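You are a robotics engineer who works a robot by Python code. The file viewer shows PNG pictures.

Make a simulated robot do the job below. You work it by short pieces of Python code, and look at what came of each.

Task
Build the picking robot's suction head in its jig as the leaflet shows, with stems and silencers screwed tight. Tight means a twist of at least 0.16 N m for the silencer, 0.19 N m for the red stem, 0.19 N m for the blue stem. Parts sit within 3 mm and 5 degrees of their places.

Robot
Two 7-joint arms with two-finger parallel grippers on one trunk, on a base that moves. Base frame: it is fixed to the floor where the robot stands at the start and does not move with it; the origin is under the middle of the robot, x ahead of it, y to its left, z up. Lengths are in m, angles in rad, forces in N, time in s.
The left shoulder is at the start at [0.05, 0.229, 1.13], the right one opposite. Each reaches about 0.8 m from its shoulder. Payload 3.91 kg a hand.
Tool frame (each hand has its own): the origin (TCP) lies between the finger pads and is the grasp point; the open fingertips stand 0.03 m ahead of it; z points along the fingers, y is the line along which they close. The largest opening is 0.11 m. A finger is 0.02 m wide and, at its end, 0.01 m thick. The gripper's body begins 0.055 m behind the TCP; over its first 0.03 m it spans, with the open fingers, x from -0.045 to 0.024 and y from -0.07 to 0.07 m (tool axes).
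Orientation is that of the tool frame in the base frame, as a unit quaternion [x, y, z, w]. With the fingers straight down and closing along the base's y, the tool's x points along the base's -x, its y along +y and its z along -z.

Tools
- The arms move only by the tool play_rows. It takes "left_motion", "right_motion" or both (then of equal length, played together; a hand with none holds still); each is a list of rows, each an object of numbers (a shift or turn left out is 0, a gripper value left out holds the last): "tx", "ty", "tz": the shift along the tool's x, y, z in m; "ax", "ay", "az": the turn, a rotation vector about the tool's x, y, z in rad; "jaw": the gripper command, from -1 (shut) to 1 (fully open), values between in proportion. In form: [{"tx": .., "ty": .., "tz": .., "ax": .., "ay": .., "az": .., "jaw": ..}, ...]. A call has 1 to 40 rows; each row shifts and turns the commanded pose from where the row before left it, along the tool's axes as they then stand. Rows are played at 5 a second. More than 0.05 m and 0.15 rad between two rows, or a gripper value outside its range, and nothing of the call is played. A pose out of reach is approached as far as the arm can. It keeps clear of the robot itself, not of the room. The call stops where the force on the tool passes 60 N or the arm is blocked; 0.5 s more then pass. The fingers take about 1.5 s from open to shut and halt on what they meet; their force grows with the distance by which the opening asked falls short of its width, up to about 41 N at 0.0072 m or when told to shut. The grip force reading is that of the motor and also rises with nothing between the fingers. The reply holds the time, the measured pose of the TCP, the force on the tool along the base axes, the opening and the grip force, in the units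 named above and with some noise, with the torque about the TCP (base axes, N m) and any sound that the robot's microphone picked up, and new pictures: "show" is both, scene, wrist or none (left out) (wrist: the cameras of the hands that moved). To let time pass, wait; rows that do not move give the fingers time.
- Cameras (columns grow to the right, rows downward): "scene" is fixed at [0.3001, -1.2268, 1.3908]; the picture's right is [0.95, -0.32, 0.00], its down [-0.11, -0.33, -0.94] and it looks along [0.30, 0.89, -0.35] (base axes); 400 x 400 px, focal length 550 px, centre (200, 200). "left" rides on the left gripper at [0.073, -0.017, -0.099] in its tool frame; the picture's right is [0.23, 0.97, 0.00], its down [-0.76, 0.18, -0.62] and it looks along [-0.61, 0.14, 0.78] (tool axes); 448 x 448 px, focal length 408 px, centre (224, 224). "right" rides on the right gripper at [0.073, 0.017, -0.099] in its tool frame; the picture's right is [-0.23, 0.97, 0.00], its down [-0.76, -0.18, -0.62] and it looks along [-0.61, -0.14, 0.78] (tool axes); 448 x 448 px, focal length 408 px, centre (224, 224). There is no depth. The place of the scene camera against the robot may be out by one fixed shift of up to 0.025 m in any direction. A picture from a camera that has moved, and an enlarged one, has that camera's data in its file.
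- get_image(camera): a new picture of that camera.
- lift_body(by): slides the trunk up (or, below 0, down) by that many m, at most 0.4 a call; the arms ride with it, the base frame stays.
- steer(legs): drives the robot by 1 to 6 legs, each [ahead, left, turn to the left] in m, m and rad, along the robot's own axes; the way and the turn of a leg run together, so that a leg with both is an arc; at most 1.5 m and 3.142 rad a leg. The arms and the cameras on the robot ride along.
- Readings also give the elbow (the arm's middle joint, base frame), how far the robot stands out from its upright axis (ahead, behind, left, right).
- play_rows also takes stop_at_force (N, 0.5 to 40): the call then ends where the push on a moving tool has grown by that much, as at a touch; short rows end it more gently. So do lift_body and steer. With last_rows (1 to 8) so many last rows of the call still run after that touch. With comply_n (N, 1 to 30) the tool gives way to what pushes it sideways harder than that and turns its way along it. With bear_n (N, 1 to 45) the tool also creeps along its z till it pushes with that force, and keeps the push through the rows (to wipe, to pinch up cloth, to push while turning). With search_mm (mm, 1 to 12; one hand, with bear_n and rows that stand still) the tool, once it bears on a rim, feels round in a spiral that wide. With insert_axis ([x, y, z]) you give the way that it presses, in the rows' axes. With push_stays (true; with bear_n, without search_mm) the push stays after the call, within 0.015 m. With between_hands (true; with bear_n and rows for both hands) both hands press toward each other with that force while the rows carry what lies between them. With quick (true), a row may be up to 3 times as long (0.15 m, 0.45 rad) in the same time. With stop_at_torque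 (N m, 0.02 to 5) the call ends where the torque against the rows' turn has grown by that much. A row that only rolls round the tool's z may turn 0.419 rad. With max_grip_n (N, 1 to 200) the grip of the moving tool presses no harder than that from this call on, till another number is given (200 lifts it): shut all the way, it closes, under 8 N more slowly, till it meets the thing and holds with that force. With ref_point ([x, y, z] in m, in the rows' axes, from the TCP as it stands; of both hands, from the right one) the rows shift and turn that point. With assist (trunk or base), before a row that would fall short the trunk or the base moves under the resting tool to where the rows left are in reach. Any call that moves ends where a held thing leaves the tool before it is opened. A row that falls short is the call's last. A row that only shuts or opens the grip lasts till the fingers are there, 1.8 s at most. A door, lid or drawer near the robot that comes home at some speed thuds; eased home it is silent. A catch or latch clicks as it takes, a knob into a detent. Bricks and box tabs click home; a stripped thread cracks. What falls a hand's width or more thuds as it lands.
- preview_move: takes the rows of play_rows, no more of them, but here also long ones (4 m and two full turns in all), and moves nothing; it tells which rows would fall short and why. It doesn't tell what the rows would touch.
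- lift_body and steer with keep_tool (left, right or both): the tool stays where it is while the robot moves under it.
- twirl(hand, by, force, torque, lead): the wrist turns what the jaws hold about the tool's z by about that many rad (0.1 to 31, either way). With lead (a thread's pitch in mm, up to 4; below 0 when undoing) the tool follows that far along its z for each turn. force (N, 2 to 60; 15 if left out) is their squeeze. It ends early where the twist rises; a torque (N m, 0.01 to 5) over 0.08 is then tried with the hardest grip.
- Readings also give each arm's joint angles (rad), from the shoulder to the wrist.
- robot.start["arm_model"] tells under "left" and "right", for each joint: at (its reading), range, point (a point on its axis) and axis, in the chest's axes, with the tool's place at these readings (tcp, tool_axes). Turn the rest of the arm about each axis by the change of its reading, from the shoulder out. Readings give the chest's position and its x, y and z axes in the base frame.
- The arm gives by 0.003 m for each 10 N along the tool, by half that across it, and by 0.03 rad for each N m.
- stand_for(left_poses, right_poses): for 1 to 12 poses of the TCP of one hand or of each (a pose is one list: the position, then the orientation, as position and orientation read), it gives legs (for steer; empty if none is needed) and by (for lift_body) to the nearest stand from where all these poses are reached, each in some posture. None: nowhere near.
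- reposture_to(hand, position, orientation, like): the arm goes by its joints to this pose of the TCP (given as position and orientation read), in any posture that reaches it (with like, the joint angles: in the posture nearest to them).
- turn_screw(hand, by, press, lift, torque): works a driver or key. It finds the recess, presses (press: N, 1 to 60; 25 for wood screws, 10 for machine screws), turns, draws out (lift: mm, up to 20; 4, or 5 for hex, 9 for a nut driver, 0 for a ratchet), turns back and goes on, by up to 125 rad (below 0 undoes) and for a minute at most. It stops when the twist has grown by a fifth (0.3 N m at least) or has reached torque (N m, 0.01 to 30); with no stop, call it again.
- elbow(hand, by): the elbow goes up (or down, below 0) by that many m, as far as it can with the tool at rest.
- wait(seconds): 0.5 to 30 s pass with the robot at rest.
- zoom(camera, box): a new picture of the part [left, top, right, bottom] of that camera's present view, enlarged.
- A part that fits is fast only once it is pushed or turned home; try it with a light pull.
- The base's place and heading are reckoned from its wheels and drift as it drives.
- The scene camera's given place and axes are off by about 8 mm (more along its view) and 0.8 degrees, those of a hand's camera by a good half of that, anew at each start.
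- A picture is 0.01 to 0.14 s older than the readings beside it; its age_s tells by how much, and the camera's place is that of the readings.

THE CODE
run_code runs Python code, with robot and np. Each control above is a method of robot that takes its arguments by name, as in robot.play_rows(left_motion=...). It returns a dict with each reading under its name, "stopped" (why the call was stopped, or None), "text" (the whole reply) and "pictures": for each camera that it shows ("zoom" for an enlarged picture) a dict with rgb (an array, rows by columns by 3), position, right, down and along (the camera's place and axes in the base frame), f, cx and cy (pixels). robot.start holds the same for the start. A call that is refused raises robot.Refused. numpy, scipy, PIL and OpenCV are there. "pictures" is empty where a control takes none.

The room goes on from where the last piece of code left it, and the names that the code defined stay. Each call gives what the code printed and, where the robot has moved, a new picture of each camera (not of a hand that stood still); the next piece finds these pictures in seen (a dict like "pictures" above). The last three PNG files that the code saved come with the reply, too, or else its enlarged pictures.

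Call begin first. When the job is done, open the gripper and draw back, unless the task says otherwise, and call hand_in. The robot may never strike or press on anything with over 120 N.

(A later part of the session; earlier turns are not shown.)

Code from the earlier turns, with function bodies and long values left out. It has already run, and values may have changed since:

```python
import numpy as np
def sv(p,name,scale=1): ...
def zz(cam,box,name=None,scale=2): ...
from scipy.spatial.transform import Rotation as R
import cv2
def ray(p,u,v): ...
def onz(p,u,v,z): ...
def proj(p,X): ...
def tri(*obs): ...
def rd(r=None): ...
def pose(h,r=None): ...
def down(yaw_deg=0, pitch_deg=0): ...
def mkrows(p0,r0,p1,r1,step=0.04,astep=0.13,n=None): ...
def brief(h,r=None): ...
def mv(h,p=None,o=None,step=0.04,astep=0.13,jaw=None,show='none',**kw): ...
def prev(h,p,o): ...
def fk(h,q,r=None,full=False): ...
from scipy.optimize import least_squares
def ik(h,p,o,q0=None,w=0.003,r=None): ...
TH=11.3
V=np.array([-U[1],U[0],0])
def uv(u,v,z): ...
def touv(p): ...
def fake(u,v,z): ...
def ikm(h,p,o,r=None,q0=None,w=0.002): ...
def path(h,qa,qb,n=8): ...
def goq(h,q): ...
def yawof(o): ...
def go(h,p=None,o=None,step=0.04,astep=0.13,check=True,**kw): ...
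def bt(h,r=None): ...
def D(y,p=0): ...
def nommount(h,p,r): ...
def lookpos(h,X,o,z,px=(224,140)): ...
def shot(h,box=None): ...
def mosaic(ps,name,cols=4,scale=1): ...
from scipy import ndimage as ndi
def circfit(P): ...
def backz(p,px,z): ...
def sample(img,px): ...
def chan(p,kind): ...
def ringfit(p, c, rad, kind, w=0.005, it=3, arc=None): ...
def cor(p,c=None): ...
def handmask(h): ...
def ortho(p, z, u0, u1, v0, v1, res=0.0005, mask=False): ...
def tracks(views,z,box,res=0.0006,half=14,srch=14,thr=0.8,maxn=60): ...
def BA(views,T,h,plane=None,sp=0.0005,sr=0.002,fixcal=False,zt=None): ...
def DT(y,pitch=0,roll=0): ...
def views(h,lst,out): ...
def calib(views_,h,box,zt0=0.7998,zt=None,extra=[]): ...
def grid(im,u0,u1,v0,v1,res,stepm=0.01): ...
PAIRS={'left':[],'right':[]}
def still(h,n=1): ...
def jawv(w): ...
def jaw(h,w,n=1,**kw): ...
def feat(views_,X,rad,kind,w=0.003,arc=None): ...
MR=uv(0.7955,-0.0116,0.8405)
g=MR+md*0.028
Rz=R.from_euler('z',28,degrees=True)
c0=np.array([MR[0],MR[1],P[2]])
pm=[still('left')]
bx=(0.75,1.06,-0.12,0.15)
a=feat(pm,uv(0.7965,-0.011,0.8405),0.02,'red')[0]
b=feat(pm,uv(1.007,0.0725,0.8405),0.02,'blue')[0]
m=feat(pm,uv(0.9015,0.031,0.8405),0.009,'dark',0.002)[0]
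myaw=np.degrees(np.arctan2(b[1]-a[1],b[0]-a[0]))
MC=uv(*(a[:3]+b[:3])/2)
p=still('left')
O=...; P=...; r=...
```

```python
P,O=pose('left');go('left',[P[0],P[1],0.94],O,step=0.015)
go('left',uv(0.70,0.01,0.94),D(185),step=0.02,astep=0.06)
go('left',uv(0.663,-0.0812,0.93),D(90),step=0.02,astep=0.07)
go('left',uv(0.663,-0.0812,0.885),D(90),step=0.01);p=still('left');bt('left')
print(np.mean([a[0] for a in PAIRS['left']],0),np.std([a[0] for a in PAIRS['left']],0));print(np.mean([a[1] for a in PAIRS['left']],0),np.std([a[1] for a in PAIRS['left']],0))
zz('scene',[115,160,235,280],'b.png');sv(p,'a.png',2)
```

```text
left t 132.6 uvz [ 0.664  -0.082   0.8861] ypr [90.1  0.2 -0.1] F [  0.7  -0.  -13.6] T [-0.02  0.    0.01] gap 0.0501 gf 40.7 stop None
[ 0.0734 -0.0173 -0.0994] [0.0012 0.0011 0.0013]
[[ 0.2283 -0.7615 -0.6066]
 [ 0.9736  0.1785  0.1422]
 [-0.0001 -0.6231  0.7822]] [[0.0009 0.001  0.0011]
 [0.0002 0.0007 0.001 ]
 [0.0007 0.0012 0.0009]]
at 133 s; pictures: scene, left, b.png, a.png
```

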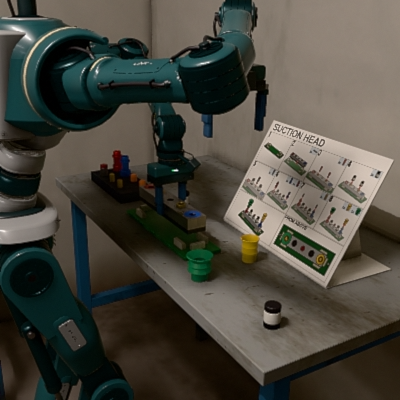

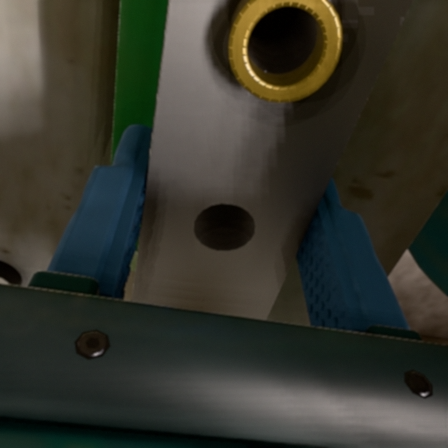

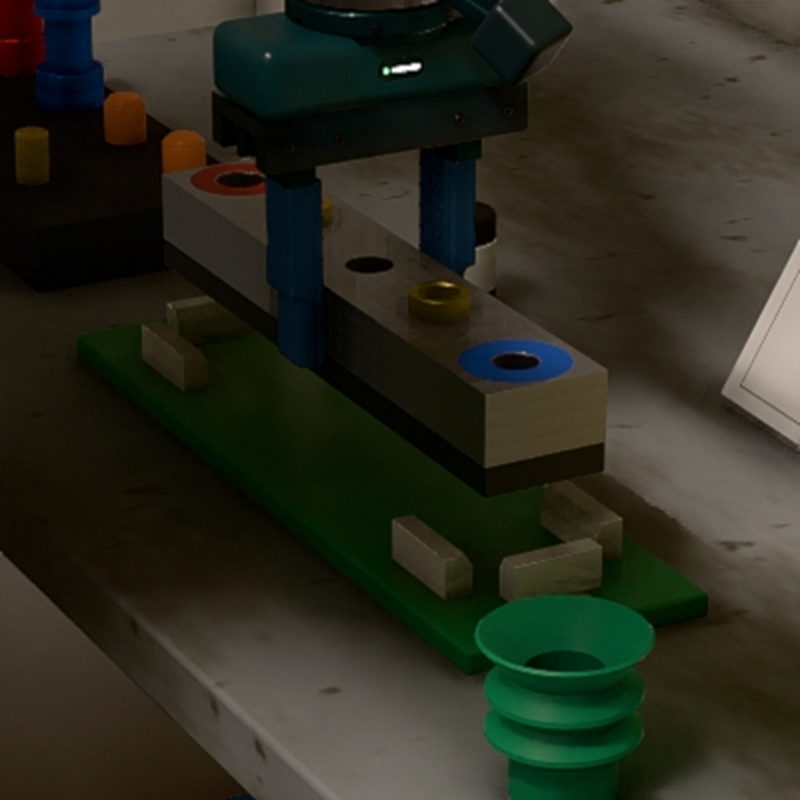

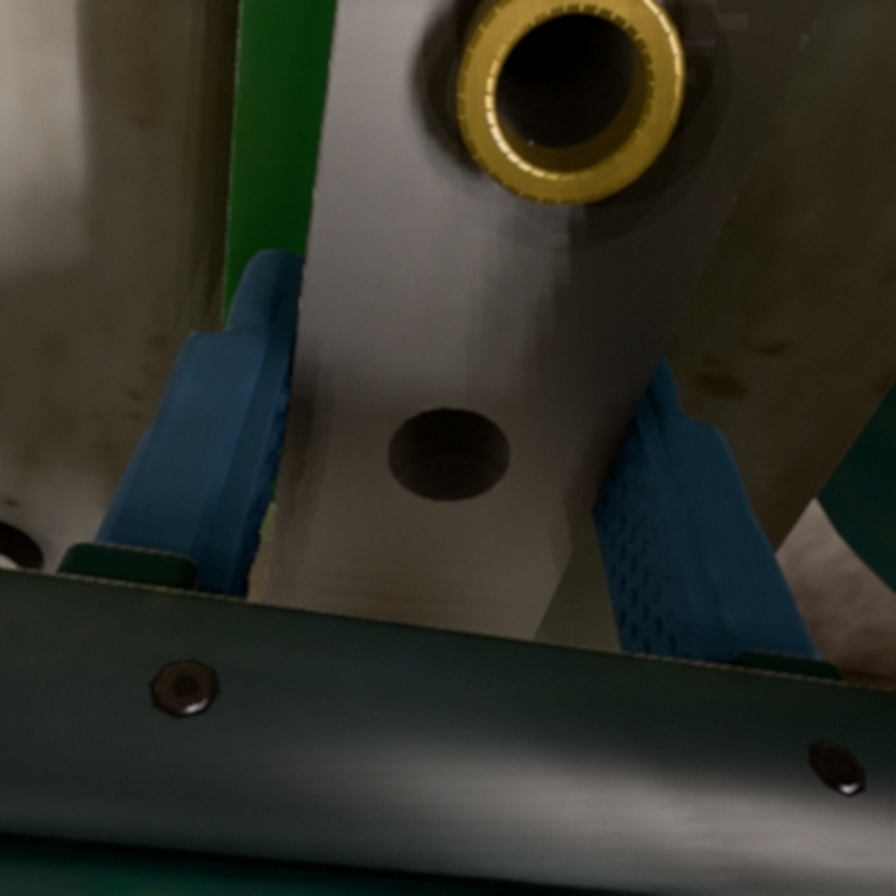

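```python
def orth(M):
    a,_,b=np.linalg.svd(M);return a@b
Ml=orth(np.mean([a[1] for a in PAIRS['left']],0))
ang=np.radians(13.19);tilt=np.arctan2(np.hypot(Ml[0,2],Ml[1,2]),Ml[2,2]);print(np.degrees(tilt))
def mount(sg):
    al=np.array([-np.cos(ang)*np.sin(tilt),-sg*np.sin(ang)*np.sin(tilt),np.cos(tilt)]);ri=np.array([-sg*np.sin(ang),np.cos(ang),0])
    return np.array([0.075*np.cos(ang),sg*0.075*np.sin(ang),-0.099]),np.array([ri,np.cross(al,ri),al]).T
MN={'left':mount(-1),'right':mount(1)};print(MN)
def tcp_from(p):
    t,M=MN[p['h']];O=R.from_matrix(orth(np.array([p['right'],p['down'],p['along']]).T)@M.T)
    return np.array(p['position'])-O.apply(t),O
def toolcam(p):
    t,M=MN[p['h']];q=dict(p);q['position']=t;q['right'],q['down'],q['along']=M.T;return cor(q)
def here(h):
    p=shot(h);P,O=tcp_from(p);return P,O,p
def desc(P,O):
    e=(O*R.from_quat([0,1,0,0]).inv()).as_euler('ZYX',degrees=True);e[0]=(e[0]-TH)%360
    return 'uvz %s ypr %s'%(touv(P),np.round(e,2))
def rel(h,P,O,P1,O1,step=0.04,astep=0.13,extra=0,**kw):
    rows=mkrows(P,O,P1,O1,step,astep)+[{}]*extra
    r=rd(robot.play_rows(**{h+'_motion':rows},**kw))
    if r['stopped']: print('STOPPED:',r['stopped'])
    if 'out of reach' in r['text']: print('OUT OF REACH')
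    return r
def fine(h,P1,O1,n=2,tol=0.0004,**kw):
    for i in range(n):
        P,O,p=here(h)
        if np.linalg.norm(P-P1)<tol and (O.inv()*O1).magnitude()<0.003: break
        rel(h,P,O,P1,O1,extra=1,**kw)
    P,O,p=here(h);print('fine',desc(P,O));return P,O,p
P,O,p=here('left');print(desc(P,O))
tc=toolcam(p)
for zt_ in (-0.004,-0.002,0.0):
    print(ringfit(tc,[0,0,zt_],0.009,'dark',0.002),ringfit(tc,[0.0565,0,zt_-0.008],0.012,'yel',0.002,arc=(70,290)))
```

```text
38.54020607579668
{'left': (array([ 0.073 , -0.0171, -0.099 ]), array([[ 0.2282, -0.7615, -0.6066],
       [ 0.9736,  0.1785,  0.1422],
       [ 0.    , -0.6231,  0.7822]])), 'right': (array([ 0.073 ,  0.0171, -0.099 ]), array([[-0.2282, -0.7615, -0.6066],
       [ 0.9736, -0.1785, -0.1422],
       [ 0.    , -0.6231,  0.7822]]))}
uvz [ 0.6652 -0.0836  0.8846] ypr [90.19  0.12 -0.05]
(array([-0.0015, -0.0002, -0.004 ]), np.float64(0.009155981717681134), np.float64(9.243619081787278e-05), 90) (array([ 0.0541, -0.0002, -0.012 ]), np.float64(0.011530711140725083), np.float64(9.39381894464535e-05), 70)
(array([-0.0031,  0.0002, -0.002 ]), np.float64(0.009346942268031549), np.float64(9.68030439780911e-05), 90) (array([ 0.0536,  0.0002, -0.01  ]), np.float64(0.011796171577231474), np.float64(9.614069916300139e-05), 70)
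(array([ 0.    , -0.0003,  0.    ]), np.float64(0.008605051625539675), np.float64(0.0005777273801314931), 75) (array([ 0.0532,  0.0007, -0.008 ]), np.float64(0.012059999472953426), np.float64(9.831478177403709e-05), 70)
at 133 s; pictures: none, as the robot has not moved
```

```python
P,O,p=fine('left',uv(0.663,-0.0822,0.872),D(90.1))
r=rel('left',P,O,uv(0.663,-0.0822,0.840),D(90.1),step=0.003,stop_at_force=6);bt('left')
P,O,p=here('left');print(desc(P,O))
zz('scene',[115,160,235,280],'b.png')
```

```text
fine uvz [ 0.6631 -0.0836  0.8715] ypr [90.03 -0.24 -0.34]
STOPPED: stopped in row 11 (left hand): the force on the tool changed by as much as was asked; the commanded pose now lies on the row's line, as far along as the tool got
left t 136.2 uvz [ 0.6622 -0.082   0.8466] ypr [90.1 -0.1  0.2] F [ -0.5   0.1 -12.1] T [-0.02 -0.02  0.01] gap 0.0501 gf 40.6 stop stopped in row 11 (left hand): the force on the tool changed by as much as was asked; the commanded pose now lies on the row's line, as far along as the tool got
uvz [ 0.6633 -0.0828  0.8481] ypr [90.1  -0.06  0.13]
at 136 s; pictures: scene, left, b.png
```

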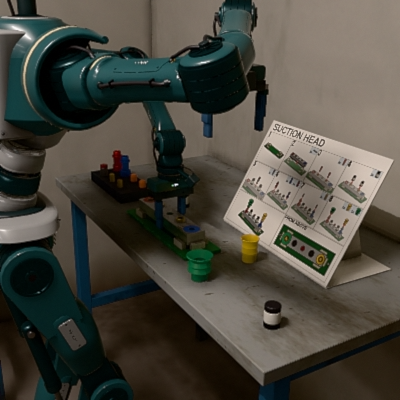

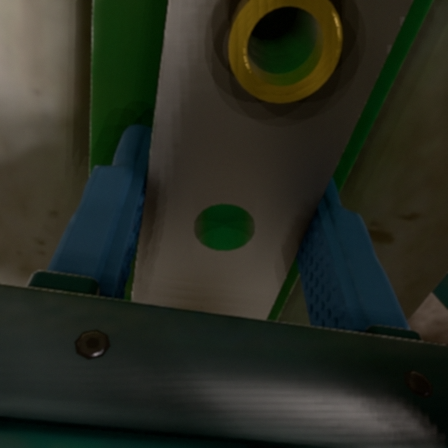

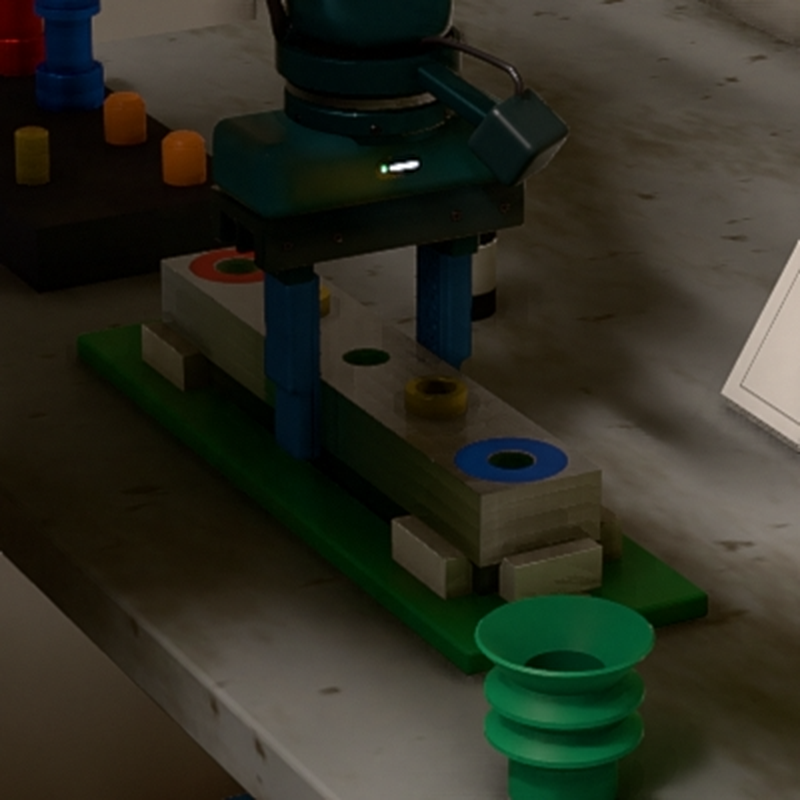

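```python
r=rd(robot.play_rows(left_motion=[{'tz':0.0015}]*4+[{},{}]));bt('left')
P,O,p=here('left');print(desc(P,O))
if r['left_ft_force'][2]>-4:
    jaw('left',0.075,1);bt('left')
    P,O=pose('left');go('left',[P[0],P[1],0.97],O)
    VJ=[]
    views('left',[(uv(0.663,-0.081,0.85),DT(180,0),1.10),(uv(0.663,-0.13,0.85),DT(140,0),1.0),(uv(0.663,-0.03,0.85),DT(90,10),1.0),(uv(0.663,-0.081,0.85),DT(10,0),1.08)],VJ)
    mosaic(VJ,'a.png',2)
```

```text
left t 137.5 uvz [ 0.6621 -0.082   0.8465] ypr [90.3  0.   0. ] F [ 1.4 -0.7  0.3] T [ 0.09  0.03 -0.06] gap 0.0501 gf 41.0 stop None
uvz [ 0.6635 -0.0824  0.8484] ypr [90.15 -0.08  0.02]
left t 139.8 uvz [ 0.6625 -0.0822  0.8479] ypr [90.3  0.   0. ] F [-0.5 -0.3  0.7] T [ 0.04  0.01 -0.02] gap 0.0749 gf 0.1 stop None
0 [ 0.762 -0.058  1.1  ] [1.929, 0.229, -1.841, 1.583, -1.215, 1.391, 1.271]
1 [ 0.709 -0.153  1.   ] [1.726, -0.056, -1.876, 1.527, -1.391, 1.274, 0.831]
2 [ 0.674 -0.051  1.   ] [1.733, 0.4, -1.901, 2.023, -1.56, 1.086, 0.021]
3 [ 0.578 -0.117  1.08 ] [1.868, 0.044, -1.658, 2.03, -1.332, 1.379, -1.03]
at 152 s; pictures: scene, left, a.png
```

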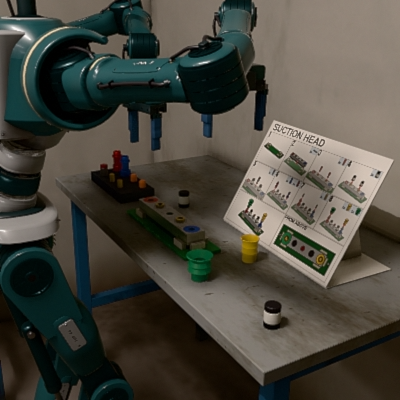

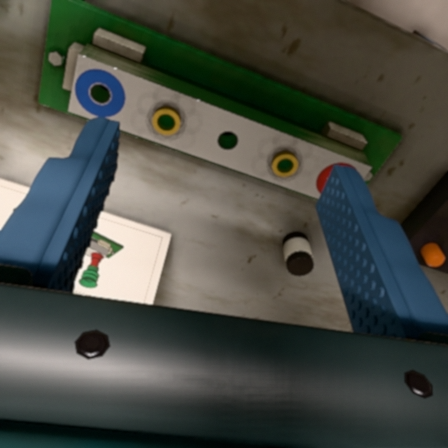

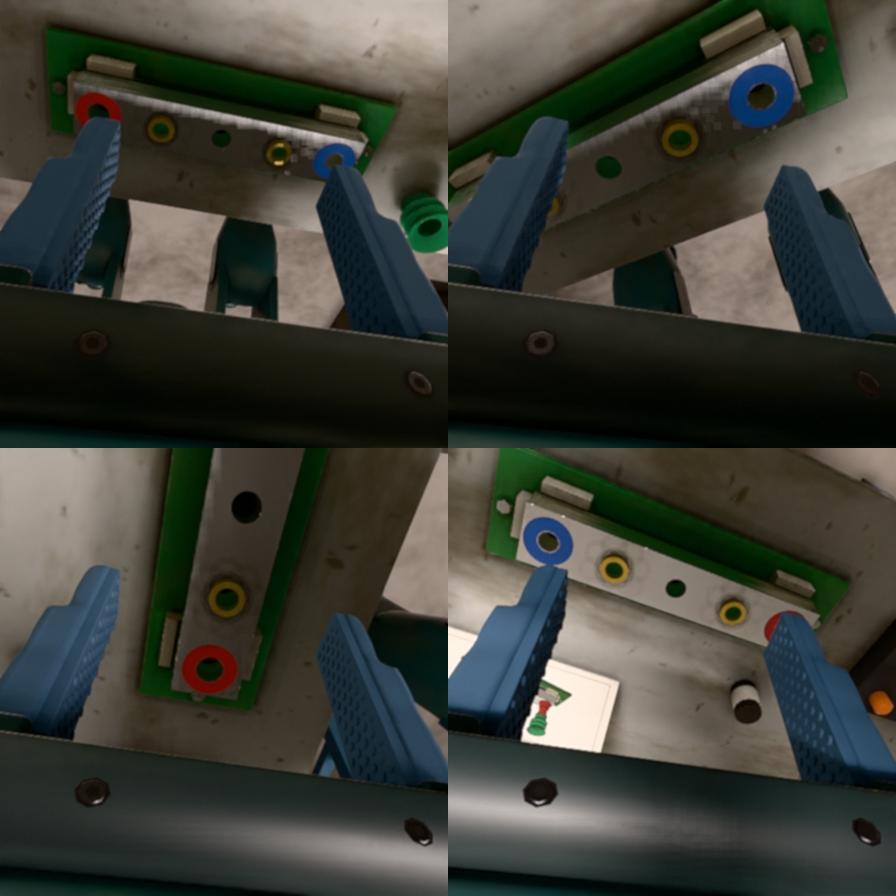

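```python
def trifeat(vs,X,rad,kind,w=0.003,it=2):
    X=np.array(X,float)
    for k in range(it):
        obs=[];rr=[]
        for p in vs:
            c,r_,sd,n=ringfit(cor(p),X,rad,kind,w);obs.append((cor(p),*proj(cor(p),c)));rr.append(round(r_,4))
        X,e=tri(*obs)
    print(kind,touv(X),'err',e,'r',rr);return X
trifeat([VJ[1],VJ[3]],uv(0.663,-0.194,0.85),0.02,'blue')
trifeat(VJ[:2]+VJ[3:],uv(0.663,-0.138,0.858),0.012,'yel')
trifeat([VJ[0],VJ[2],VJ[3]],uv(0.663,-0.025,0.858),0.012,'yel')
trifeat(VJ[1:],uv(0.663,-0.081,0.85),0.009,'green')
print(feat([VJ[2]],uv(0.663,0.032,0.8505),0.02,'red'))
bx=(0.60,0.73,-0.25,0.13)
ims=[grid(ortho(cor(VJ[j]),0.8505,*bx,0.00025),*bx,0.00025) for j in (1,2,3)]
sv({'rgb':np.vstack(ims)},'a.png')
zz('scene',[150,195,225,270],'b.png')
```

```text
blue [ 0.6635 -0.1936  0.8535] err [0.0006, 0.0006] r [np.float64(0.0201), np.float64(0.0197)]
yel [ 0.6633 -0.1368  0.8593] err [0.0003, 0.0008, 0.0005] r [np.float64(0.0119), np.float64(0.0118), np.float64(0.0117)]
yel [ 0.6634 -0.0247  0.8591] err [0.0001, 0.0001, 0.0] r [np.float64(0.0121), np.float64(0.0118), np.float64(0.0118)]
green [ 0.6634 -0.081   0.8521] err [0.001, 0.0006, 0.0005] r [np.float64(0.0086), np.float64(0.0094), np.float64(0.0073)]
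[[ 0.6628  0.0331  0.8505  0.0203  0.0002 90.    ]]
at 152 s; pictures: a.png, b.png
```

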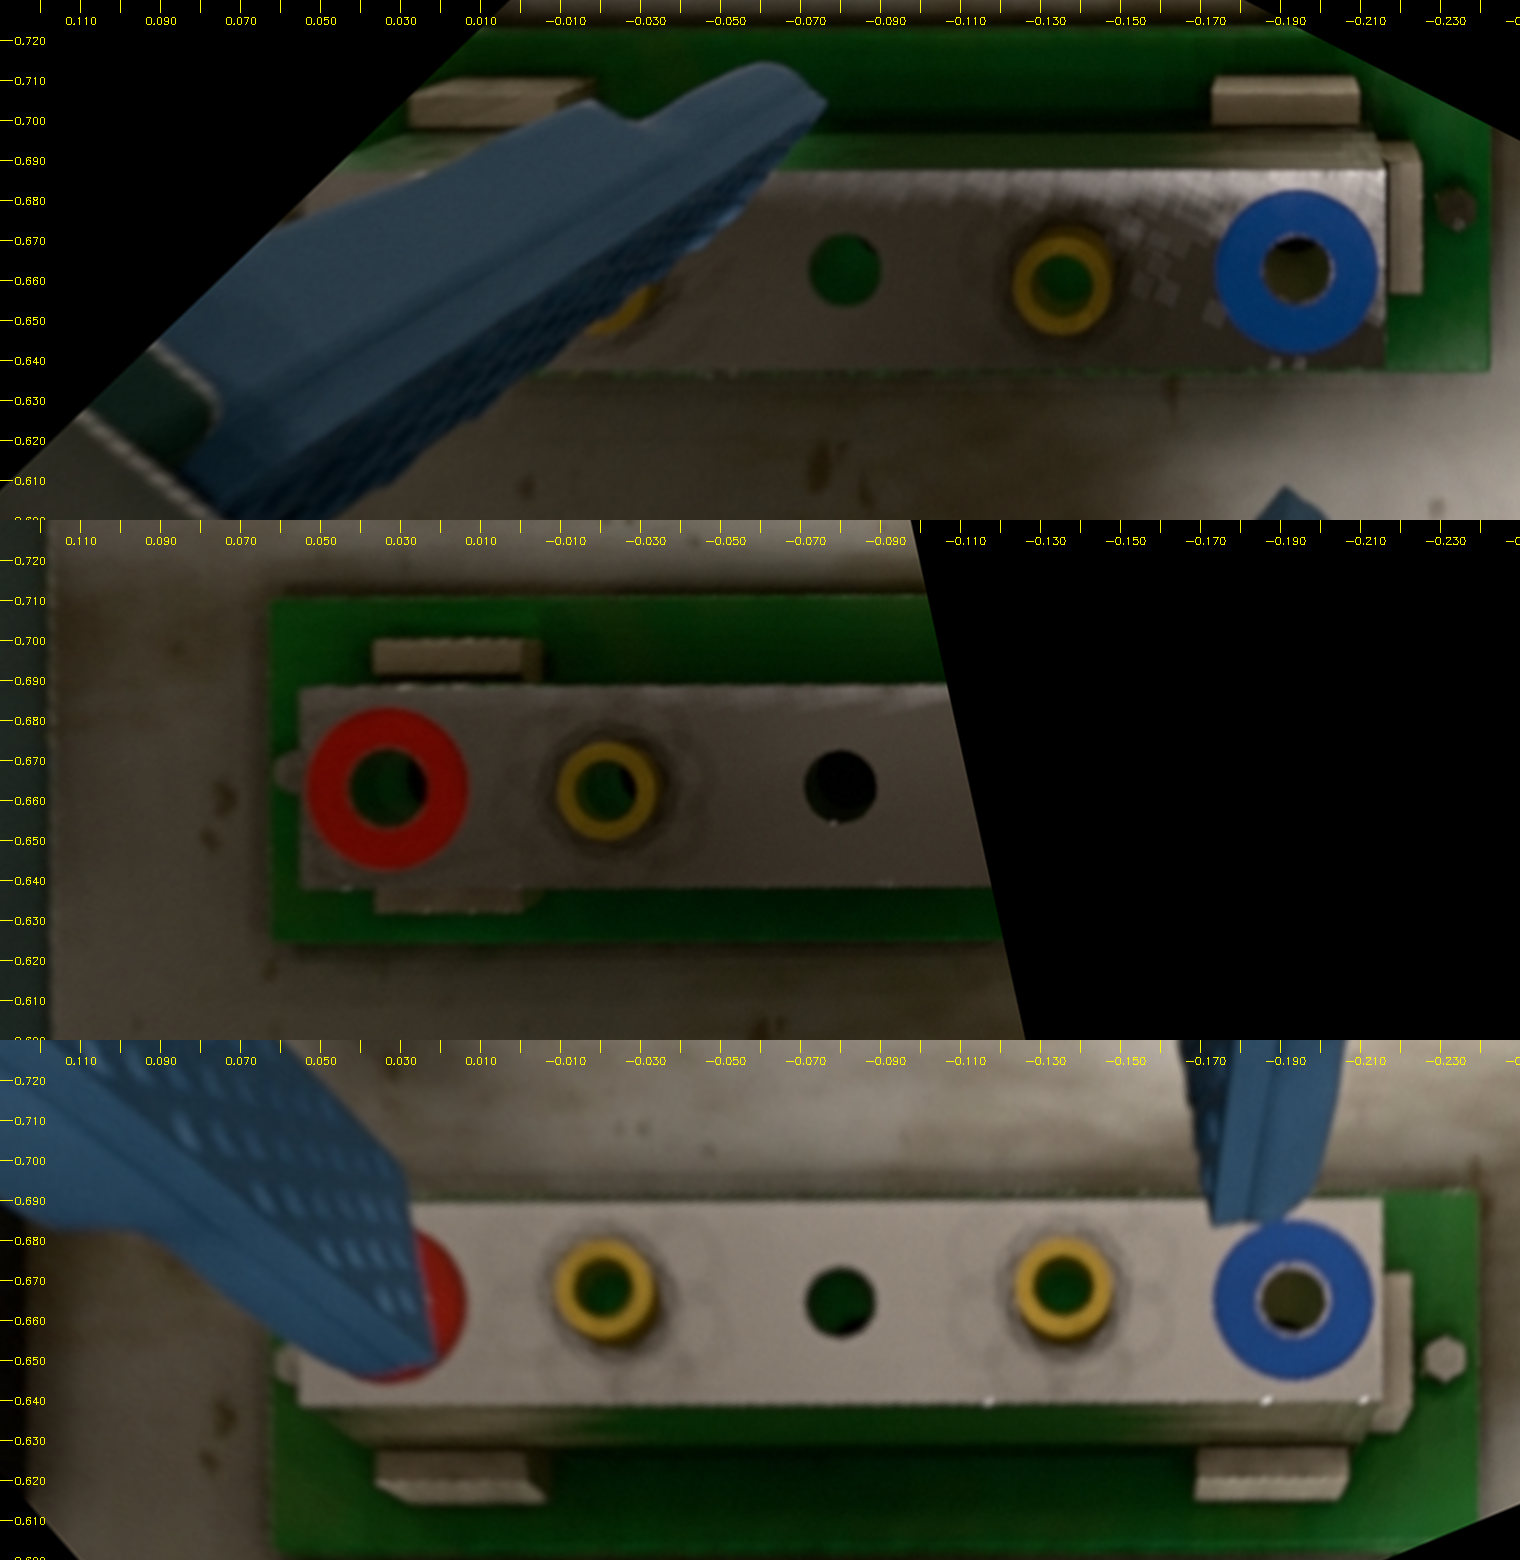

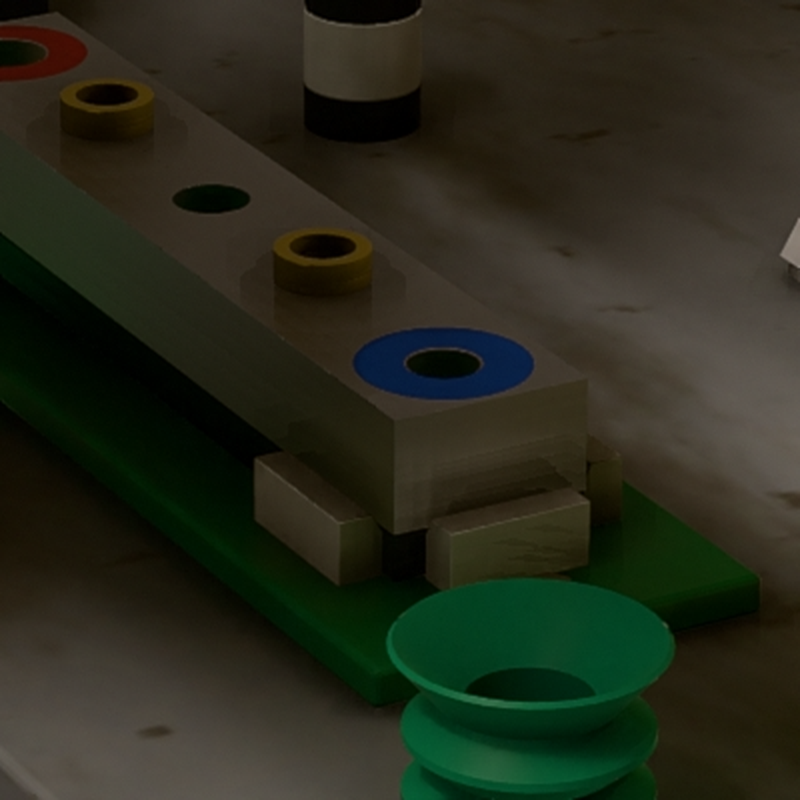

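```python
HOLE={'red':uv(0.6633,0.0319,0.852),'b1':uv(0.6633,-0.0245,0.8595),'mid':uv(0.6634,-0.0808,0.852),'b2':uv(0.6634,-0.137,0.8595),'blue':uv(0.6635,-0.1935,0.852)}
go('left',uv(0.68,0.05,1.05),D(70),jaw=1.0)
VT=[]
views('left',[(uv(0.68,0.24,0.85),DT(90,0),1.0),(uv(0.68,0.36,0.85),DT(90,20),1.03),(uv(0.68,0.25,0.85),DT(170,0),1.0),(uv(0.68,0.36,0.85),DT(170,0),1.03),(uv(0.68,0.33,0.85),DT(250,0),1.05),(uv(0.68,0.31,0.85),DT(170,-20),1.0)],VT)
mosaic(VT,'a.png',3)
```

```text
0 [0.692 0.19  1.   ] [1.841, 1.061, -2.046, 2.145, -1.592, 1.3, -0.524]
1 [0.694 0.362 1.03 ] [1.848, 1.546, -1.932, 1.784, -1.243, 1.412, -1.381]
2 [0.731 0.253 1.   ] [1.843, 1.136, -2.053, 1.955, -1.55, 1.311, 0.611]
3 [0.747 0.364 1.03 ] [1.963, 1.293, -2.08, 1.728, -1.485, 1.428, 0.222]
4 [0.689 0.406 1.05 ] [1.99, 1.536, -1.977, 1.843, -1.553, 1.581, 1.518]
5 [0.807 0.304 1.   ] [1.737, 0.806, -2.037, 1.246, -1.276, 1.628, 0.194]
at 169 s; pictures: scene, left, a.png
```

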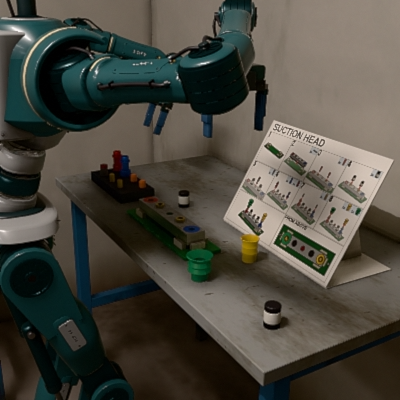

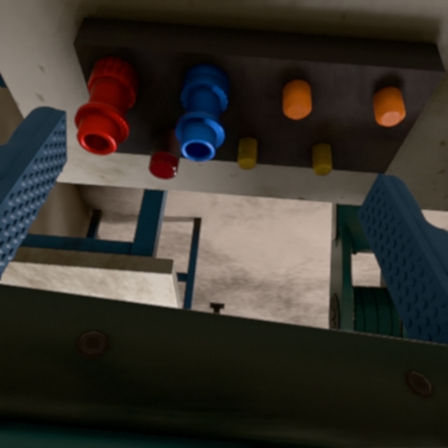

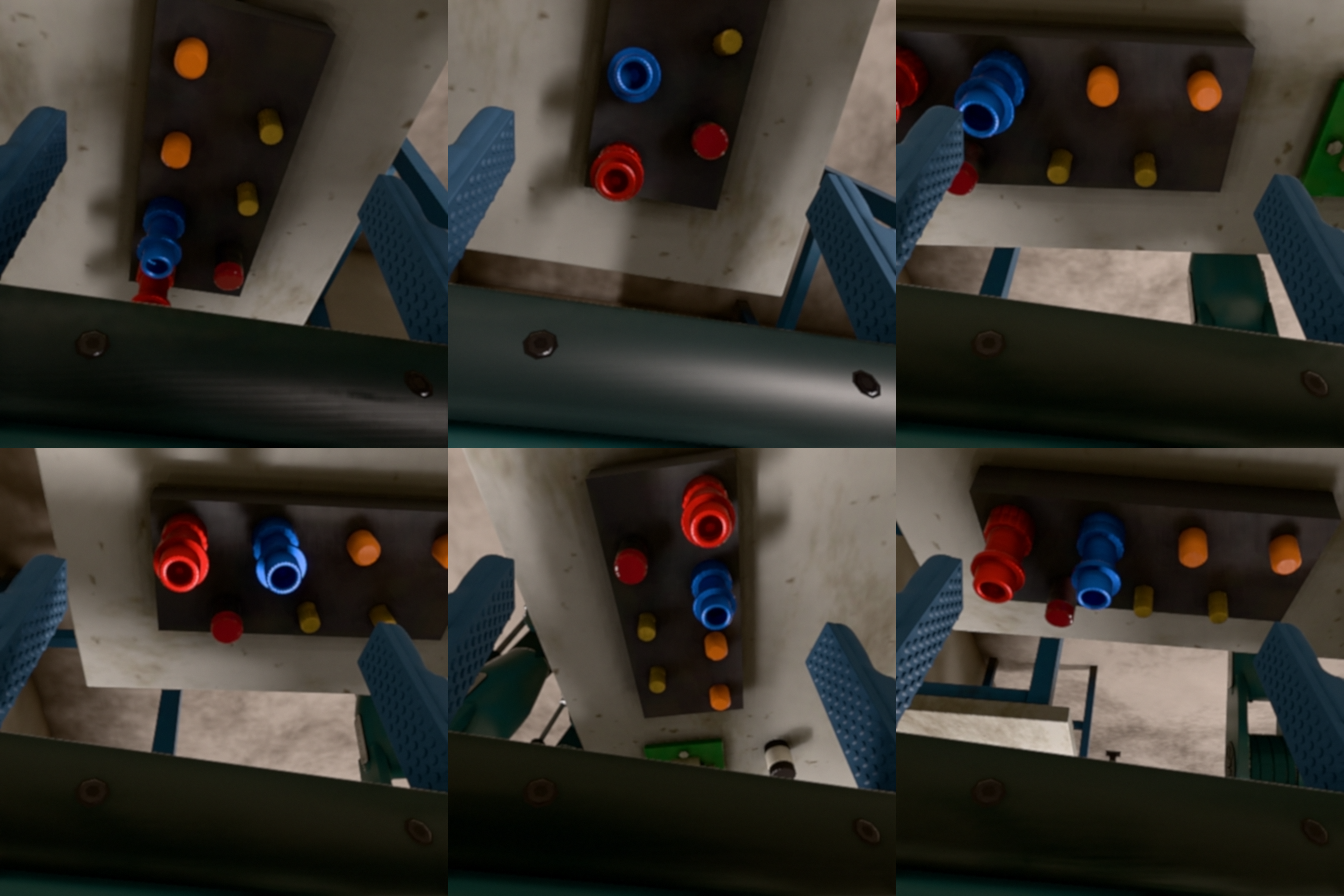

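```python
DIRS=np.array([[np.cos(a),np.sin(a)] for a in np.linspace(0,2*np.pi,36,endpoint=False)])
CIRC=np.array([[np.cos(a),np.sin(a),0] for a in np.linspace(0,2*np.pi,120,endpoint=False)])
def blob(p,px,kind,frac=0.5,rad=45,up=4):
    img=ndi.gaussian_filter(chan(p,kind),0.6);x,y=int(px[0]),int(px[1])
    x0,y0=max(x-rad,0),max(y-rad,0);sub=img[y0:y+rad,x0:x+rad]
    sub=cv2.resize(sub,None,fx=up,fy=up,interpolation=cv2.INTER_CUBIC);cx,cy=int((px[0]-x0)*up),int((px[1]-y0)*up)
    fg=np.median(sub[max(cy-4*up,0):cy+4*up,max(cx-4*up,0):cx+4*up]);bg=np.median(sub)
    lab,n=ndi.label(sub>bg+frac*(fg-bg));k=lab[cy,cx]
    if k==0: return None
    yy,xx=np.nonzero(lab==k);return np.c_[(xx+.5)/up+x0,(yy+.5)/up+y0]
def revfit(cams,blobs,model,x0,prior=None):
    S=[(b@DIRS.T).max(0) for b in blobs]
    def f(x):
        pts=np.vstack([np.array([x[0],x[1],z])+CIRC*r_ for r_,z in model(x)])
        res=[(proj(c,pts)@DIRS.T).max(0)-s for c,s in zip(cams,S)]
        return np.concatenate(res+([prior(x)] if prior else []))
    s=least_squares(f,x0,loss='soft_l1',f_scale=0.5,x_scale=0.001);return s.x,np.sqrt(np.mean(s.fun**2))
PART={}
def cylfit(vs,X,kind,r0,zb,zt_,frac=0.45,ch=0.002):
    cams=[];bl=[]
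    for p in vs:
        c=cor(p);b=blob(p,proj(c,X),kind,frac)
        if b is not None: cams.append(c);bl.append(b)
    x,e=revfit(cams,bl,lambda x:[(x[2],x[3]),(x[2],x[4]-ch),(x[2]-ch,x[4])],[X[0],X[1],r0,zb,zt_])
    print(kind,touv([x[0],x[1],x[4]]),'r %.4f zb %.4f rms %.2f n %d'%(x[2],x[3],e,len(cams)));return np.array([x[0],x[1],x[4]])
c=[cor(p) for p in VT]
g_={'o1':tri((c[0],191,58),(c[2],308,90),(c[5],389,106))[0],'o2':tri((c[0],176,150),(c[2],206,86),(c[5],297,99))[0],'f1':tri((c[0],270,127),(c[2],248,170),(c[5],322,159))[0],'f2':tri((c[0],247,199),(c[2],163,166),(c[5],247,153))[0]}
print({k:touv(v) for k,v in g_.items()})
PART['o1']=cylfit([VT[i] for i in (0,2,4,5)],g_['o1'],'orange',0.009,0.828,0.85)
PART['o2']=cylfit([VT[i] for i in (0,2,3,4,5)],g_['o2'],'orange',0.009,0.828,0.85)
PART['f1']=cylfit([VT[i] for i in (0,2,4,5)],g_['f1'],'yel',0.007,0.828,0.85,ch=0.001)
PART['f2']=cylfit([VT[i] for i in (0,1,2,3,4,5)],g_['f2'],'yel',0.007,0.828,0.85,ch=0.001)
PART['sens']=cylfit([VT[i] for i in (0,1,3,4,5)],tri((c[1],262,140),(c[3],227,180),(c[4],183,119))[0],'red',0.011,0.855,0.865,ch=0.001)
print('blue top',tri((c[1],186,74.5),(c[3],286,128),(c[4],268,168),(c[5],198,151)));print('red top',tri((c[1],169,179),(c[3],181,126),(c[4],262,80),(c[5],96,142)))
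print('tray corners',touv(tri((c[0],333,33),(c[4],198,269),(c[2],324,191))[0]))
```

```text
{'o1': array([0.7123, 0.1941, 0.8382]), 'o2': array([0.712 , 0.2597, 0.8381]), 'f1': array([0.6516, 0.2274, 0.8392]), 'f2': array([0.6517, 0.2899, 0.8389])}
orange [0.7117 0.194  0.8502] r 0.0096 zb 0.8318 rms 0.68 n 4
orange [0.7117 0.2591 0.8502] r 0.0096 zb 0.8319 rms 0.62 n 5
yel [0.6519 0.2271 0.8527] r 0.0073 zb 0.8313 rms 1.06 n 4
yel [0.652  0.2888 0.8539] r 0.0072 zb 0.8299 rms 1.03 n 6
red [0.6519 0.3561 0.865 ] r 0.0119 zb 0.8561 rms 0.85 n 5
blue top (array([0.635 , 0.4572, 0.893 ]), [0.0009, 0.0005, 0.001, 0.0006])
red top (array([0.6219, 0.5209, 0.8928]), [0.0014, 0.0009, 0.0005, 0.0008])
tray corners [0.6287 0.1641 0.8282]
at 169 s; pictures: none, as the robot has not moved
```

```python
PART['blue']=np.array([0.635,0.4572,0.893]);PART['red']=np.array([0.6219,0.5209,0.8928])
def loc_cyl(p,X,kind,circles,frac=0.45,rad=70):
    c=cor(p);zm=np.mean([z for r_,z in circles]);b=blob(p,proj(c,[X[0],X[1],zm]),kind,frac,rad)
    x,e=revfit([c],[b],lambda x:[(r_+x[2],z) for r_,z in circles],[X[0],X[1],0.0])
    return np.array([x[0],x[1],X[2]]),x[2],e
def overlay(p,X,circles,name='a.png',scale=2,c=None):
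    im=cv2.resize(np.asarray(p['rgb']),None,fx=scale,fy=scale,interpolation=cv2.INTER_CUBIC);c=c or cor(p)
    for r_,z in circles:
        px=proj(c,np.array([X[0],X[1],z])+CIRC[::3]*r_)*scale
        for q in px: cv2.circle(im,(int(q[0]),int(q[1])),1,(0,255,255),-1)
    if name: sv({'rgb':im},name)
    return im
def servo(h,locate,z,O1,off=np.zeros(3),n=3,tol=0.0003):
    # bring the TCP (+off, tool axes) over the located point at height z
    for i in range(n+1):
        P,O,p=here(h);X=locate(p);T=np.array([X[0],X[1],z])-O1.apply(off)*[1,1,0]
        d=T-P;print(' servo',touv(X),'d',np.round(touv(d)*1000,2),'ang',np.round(np.degrees((O1*O.inv()).as_rotvec()),2))
        if np.linalg.norm(d[:2])<tol or i==n: break
        rel(h,P,O,T,O1 if i==0 else O,extra=1)
    return P,O,p,X
OC=[(0.0096,0.8319),(0.0096,0.848),(0.0076,0.850)]
X=PART['o1']
go('left',[X[0],X[1],0.98],D(90),jaw=jawv(0.04));go('left',[X[0],X[1],0.895],D(90))
P,O,p,X=servo('left',lambda p:loc_cyl(p,PART['o1'],'orange',OC)[0],0.895,D(90))
print(loc_cyl(p,PART['o1'],'orange',OC));overlay(p,X,OC)
```

```text
servo [0.7121 0.1946 0.8502] d [-1.9   2.68  0.74] ang [-0.13 -0.    0.01]
 servo [0.7134 0.1943 0.8502] d [ 0.94  0.54 -0.34] ang [0.   0.11 0.06]
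 servo [0.7121 0.1927 0.8502] d [ 0.11 -0.69  0.89] ang [-0.05  0.09  0.07]
 servo [0.713  0.1947 0.8502] d [-0.45  1.08 -1.04] ang [-0.06  0.05  0.1 ]
(array([0.6611, 0.3307, 0.8502]), np.float64(0.00012016694749300012), np.float64(0.329220438164082))
at 175 s; pictures: scene, left, a.png
```

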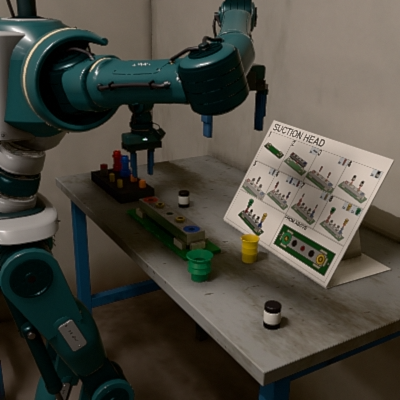

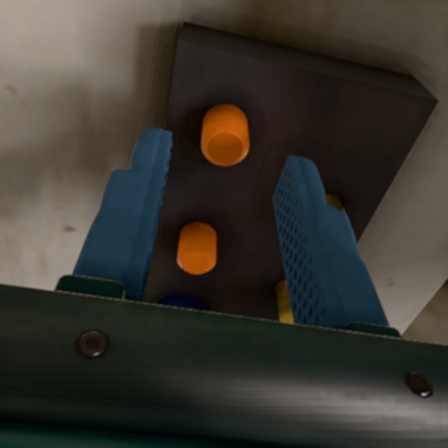

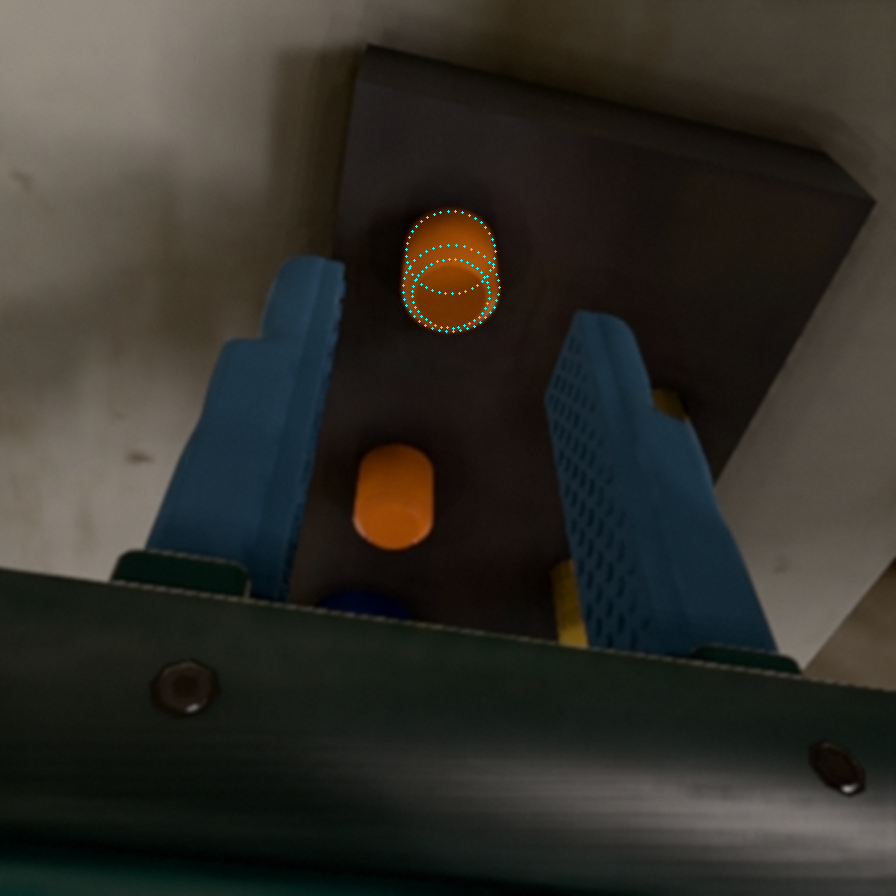

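```python
def dz(h,d,step=0.004,extra=0,**kw):
    # straight along the tool's z; d>0 goes down
    n=int(max(1,np.ceil(abs(d)/step-1e-9)));rows=[{'tz':d/n}]*n+[{}]*extra
    r=rd(robot.play_rows(**{h+'_motion':rows},**kw))
    if r['stopped']: print('STOPPED:',r['stopped'][:110])
    if 'out of reach' in r['text']: print('OUT OF REACH')
    return r
def sounds(r):
    for l in r['text'].split('\n'):
        if not any(l.startswith(k) for k in('clock','left_','right_','left joints','right joints','trunk','robot x','stands','chest','stops so')): print('  >',l)
r=rel('left',P,O,[X[0],X[1],0.865]+V*-0.0005,O,step=0.004,stop_at_force=4);bt('left')
if not r['stopped']:
    r=jaw('left',0,2,max_grip_n=30);bt('left');sounds(r)
    pg=shot('left')
    r=dz('left',-0.05,0.004,extra=2,stop_at_force=15);bt('left');sounds(r)
    p=still('left');sv(p,'a.png',2);zz('scene',[105,130,175,200],'b.png')
```

```text
left t 176.9 uvz [0.7108 0.1968 0.8638] ypr [89.9  0.  -0.2] F [-0.   1.  -0.2] T [-0.   -0.01  0.02] gap 0.0402 gf 0.1 stop None
left t 178.7 uvz [0.7108 0.1967 0.8637] ypr [89.9  0.  -0.2] F [-0.2 -0.3  0.4] T [0.   0.   0.02] gap 0.0177 gf 24.1 stop None
left t 181.9 uvz [0.7121 0.197  0.9152] ypr [89.9  0.  -0.2] F [-0.2  0.6 -0.4] T [-0.01 -0.05  0.01] gap 0.0177 gf 24.5 stop None
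at 182 s; pictures: scene, left, a.png, b.png
```

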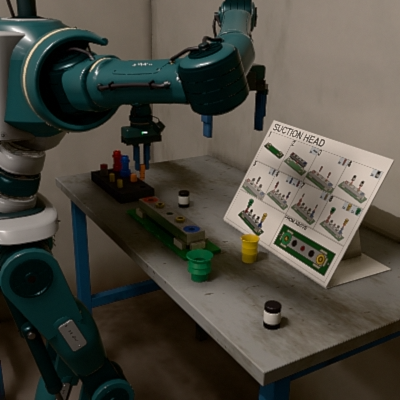

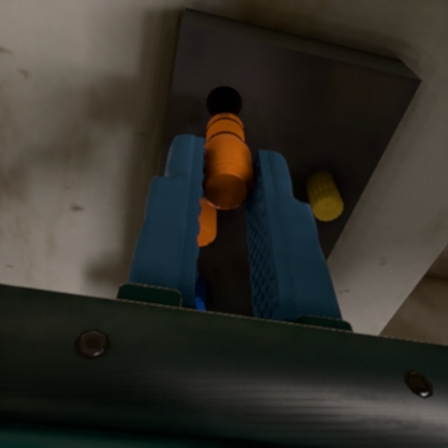

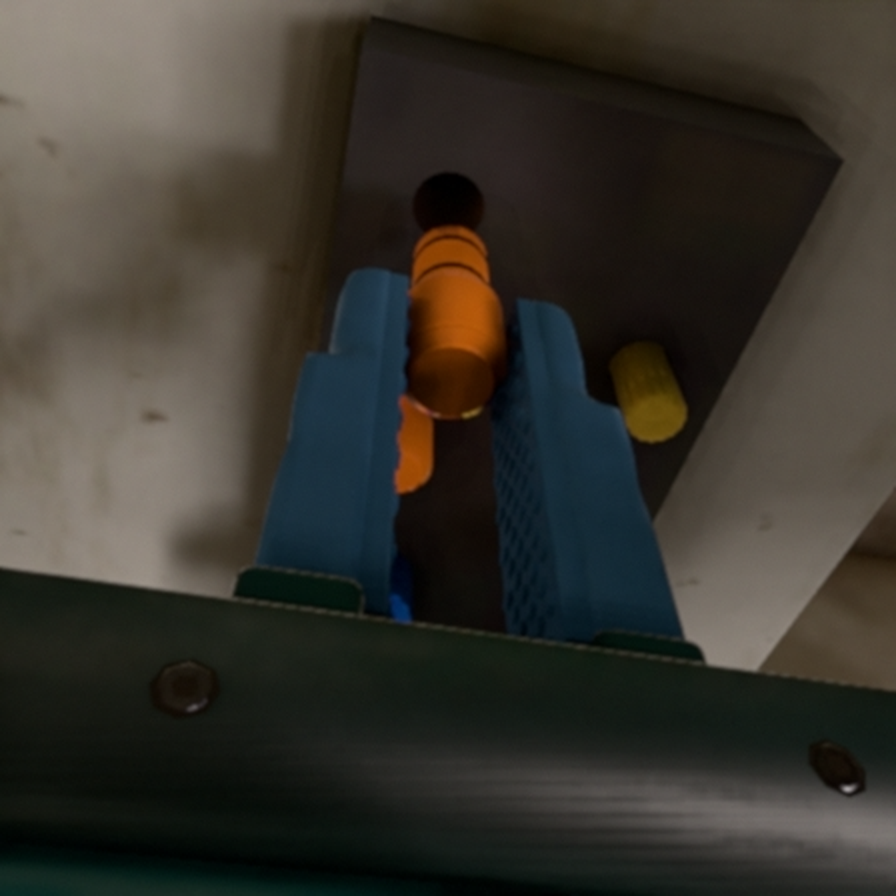

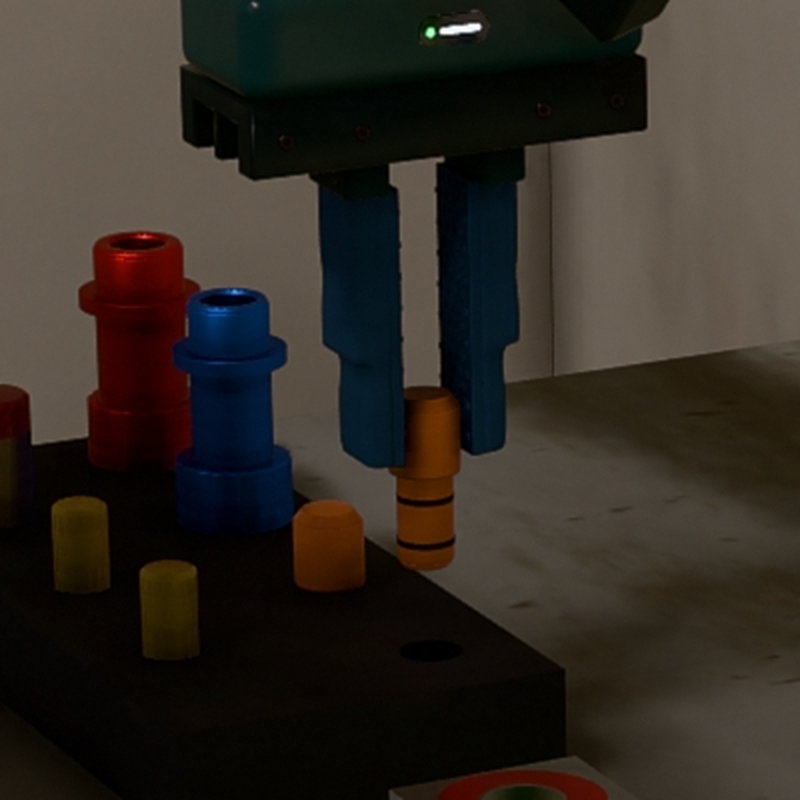

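```python
tc=toolcam(p)
OH=[(0.007,0.0135),(0.009,0.0155),(0.009,0.036),(0.0075,0.0605)]
P,O=tcp_from(p)
ch_,r_,sd,n=ringfit(cor(p),[X[0],X[1],0.829],0.008,'dark',0.002);print('tray hole in tool',O.inv().apply(ch_-P),r_,sd,n)
pz=shot('left',[160,80,290,210]);overlay(pz,[0,0],OH,'a.png',2,toolcam(pz))
H=HOLE['b1']
go('left',[P[0],P[1],0.96],D(90));go('left',[H[0],H[1],0.96],D(90));go('left',[H[0],H[1],0.94],D(90))
p=still('left');P,O=tcp_from(p);print(desc(P,O))
pz=shot('left',[160,50,290,180]);overlay(pz,H,[(0.012,0.8595),(0.008,0.8595)],'b.png',2)
zz('scene',[125,150,195,220],'c.png')
```

```text
tray hole in tool [ 0.0005 -0.0001  0.0854] 0.008319168292415245 0.00034163414430059887 86
uvz [ 0.6643 -0.0261  0.941 ] ypr [89.98  0.21  0.21]
at 186 s; pictures: scene, left, a.png, b.png, c.png
```

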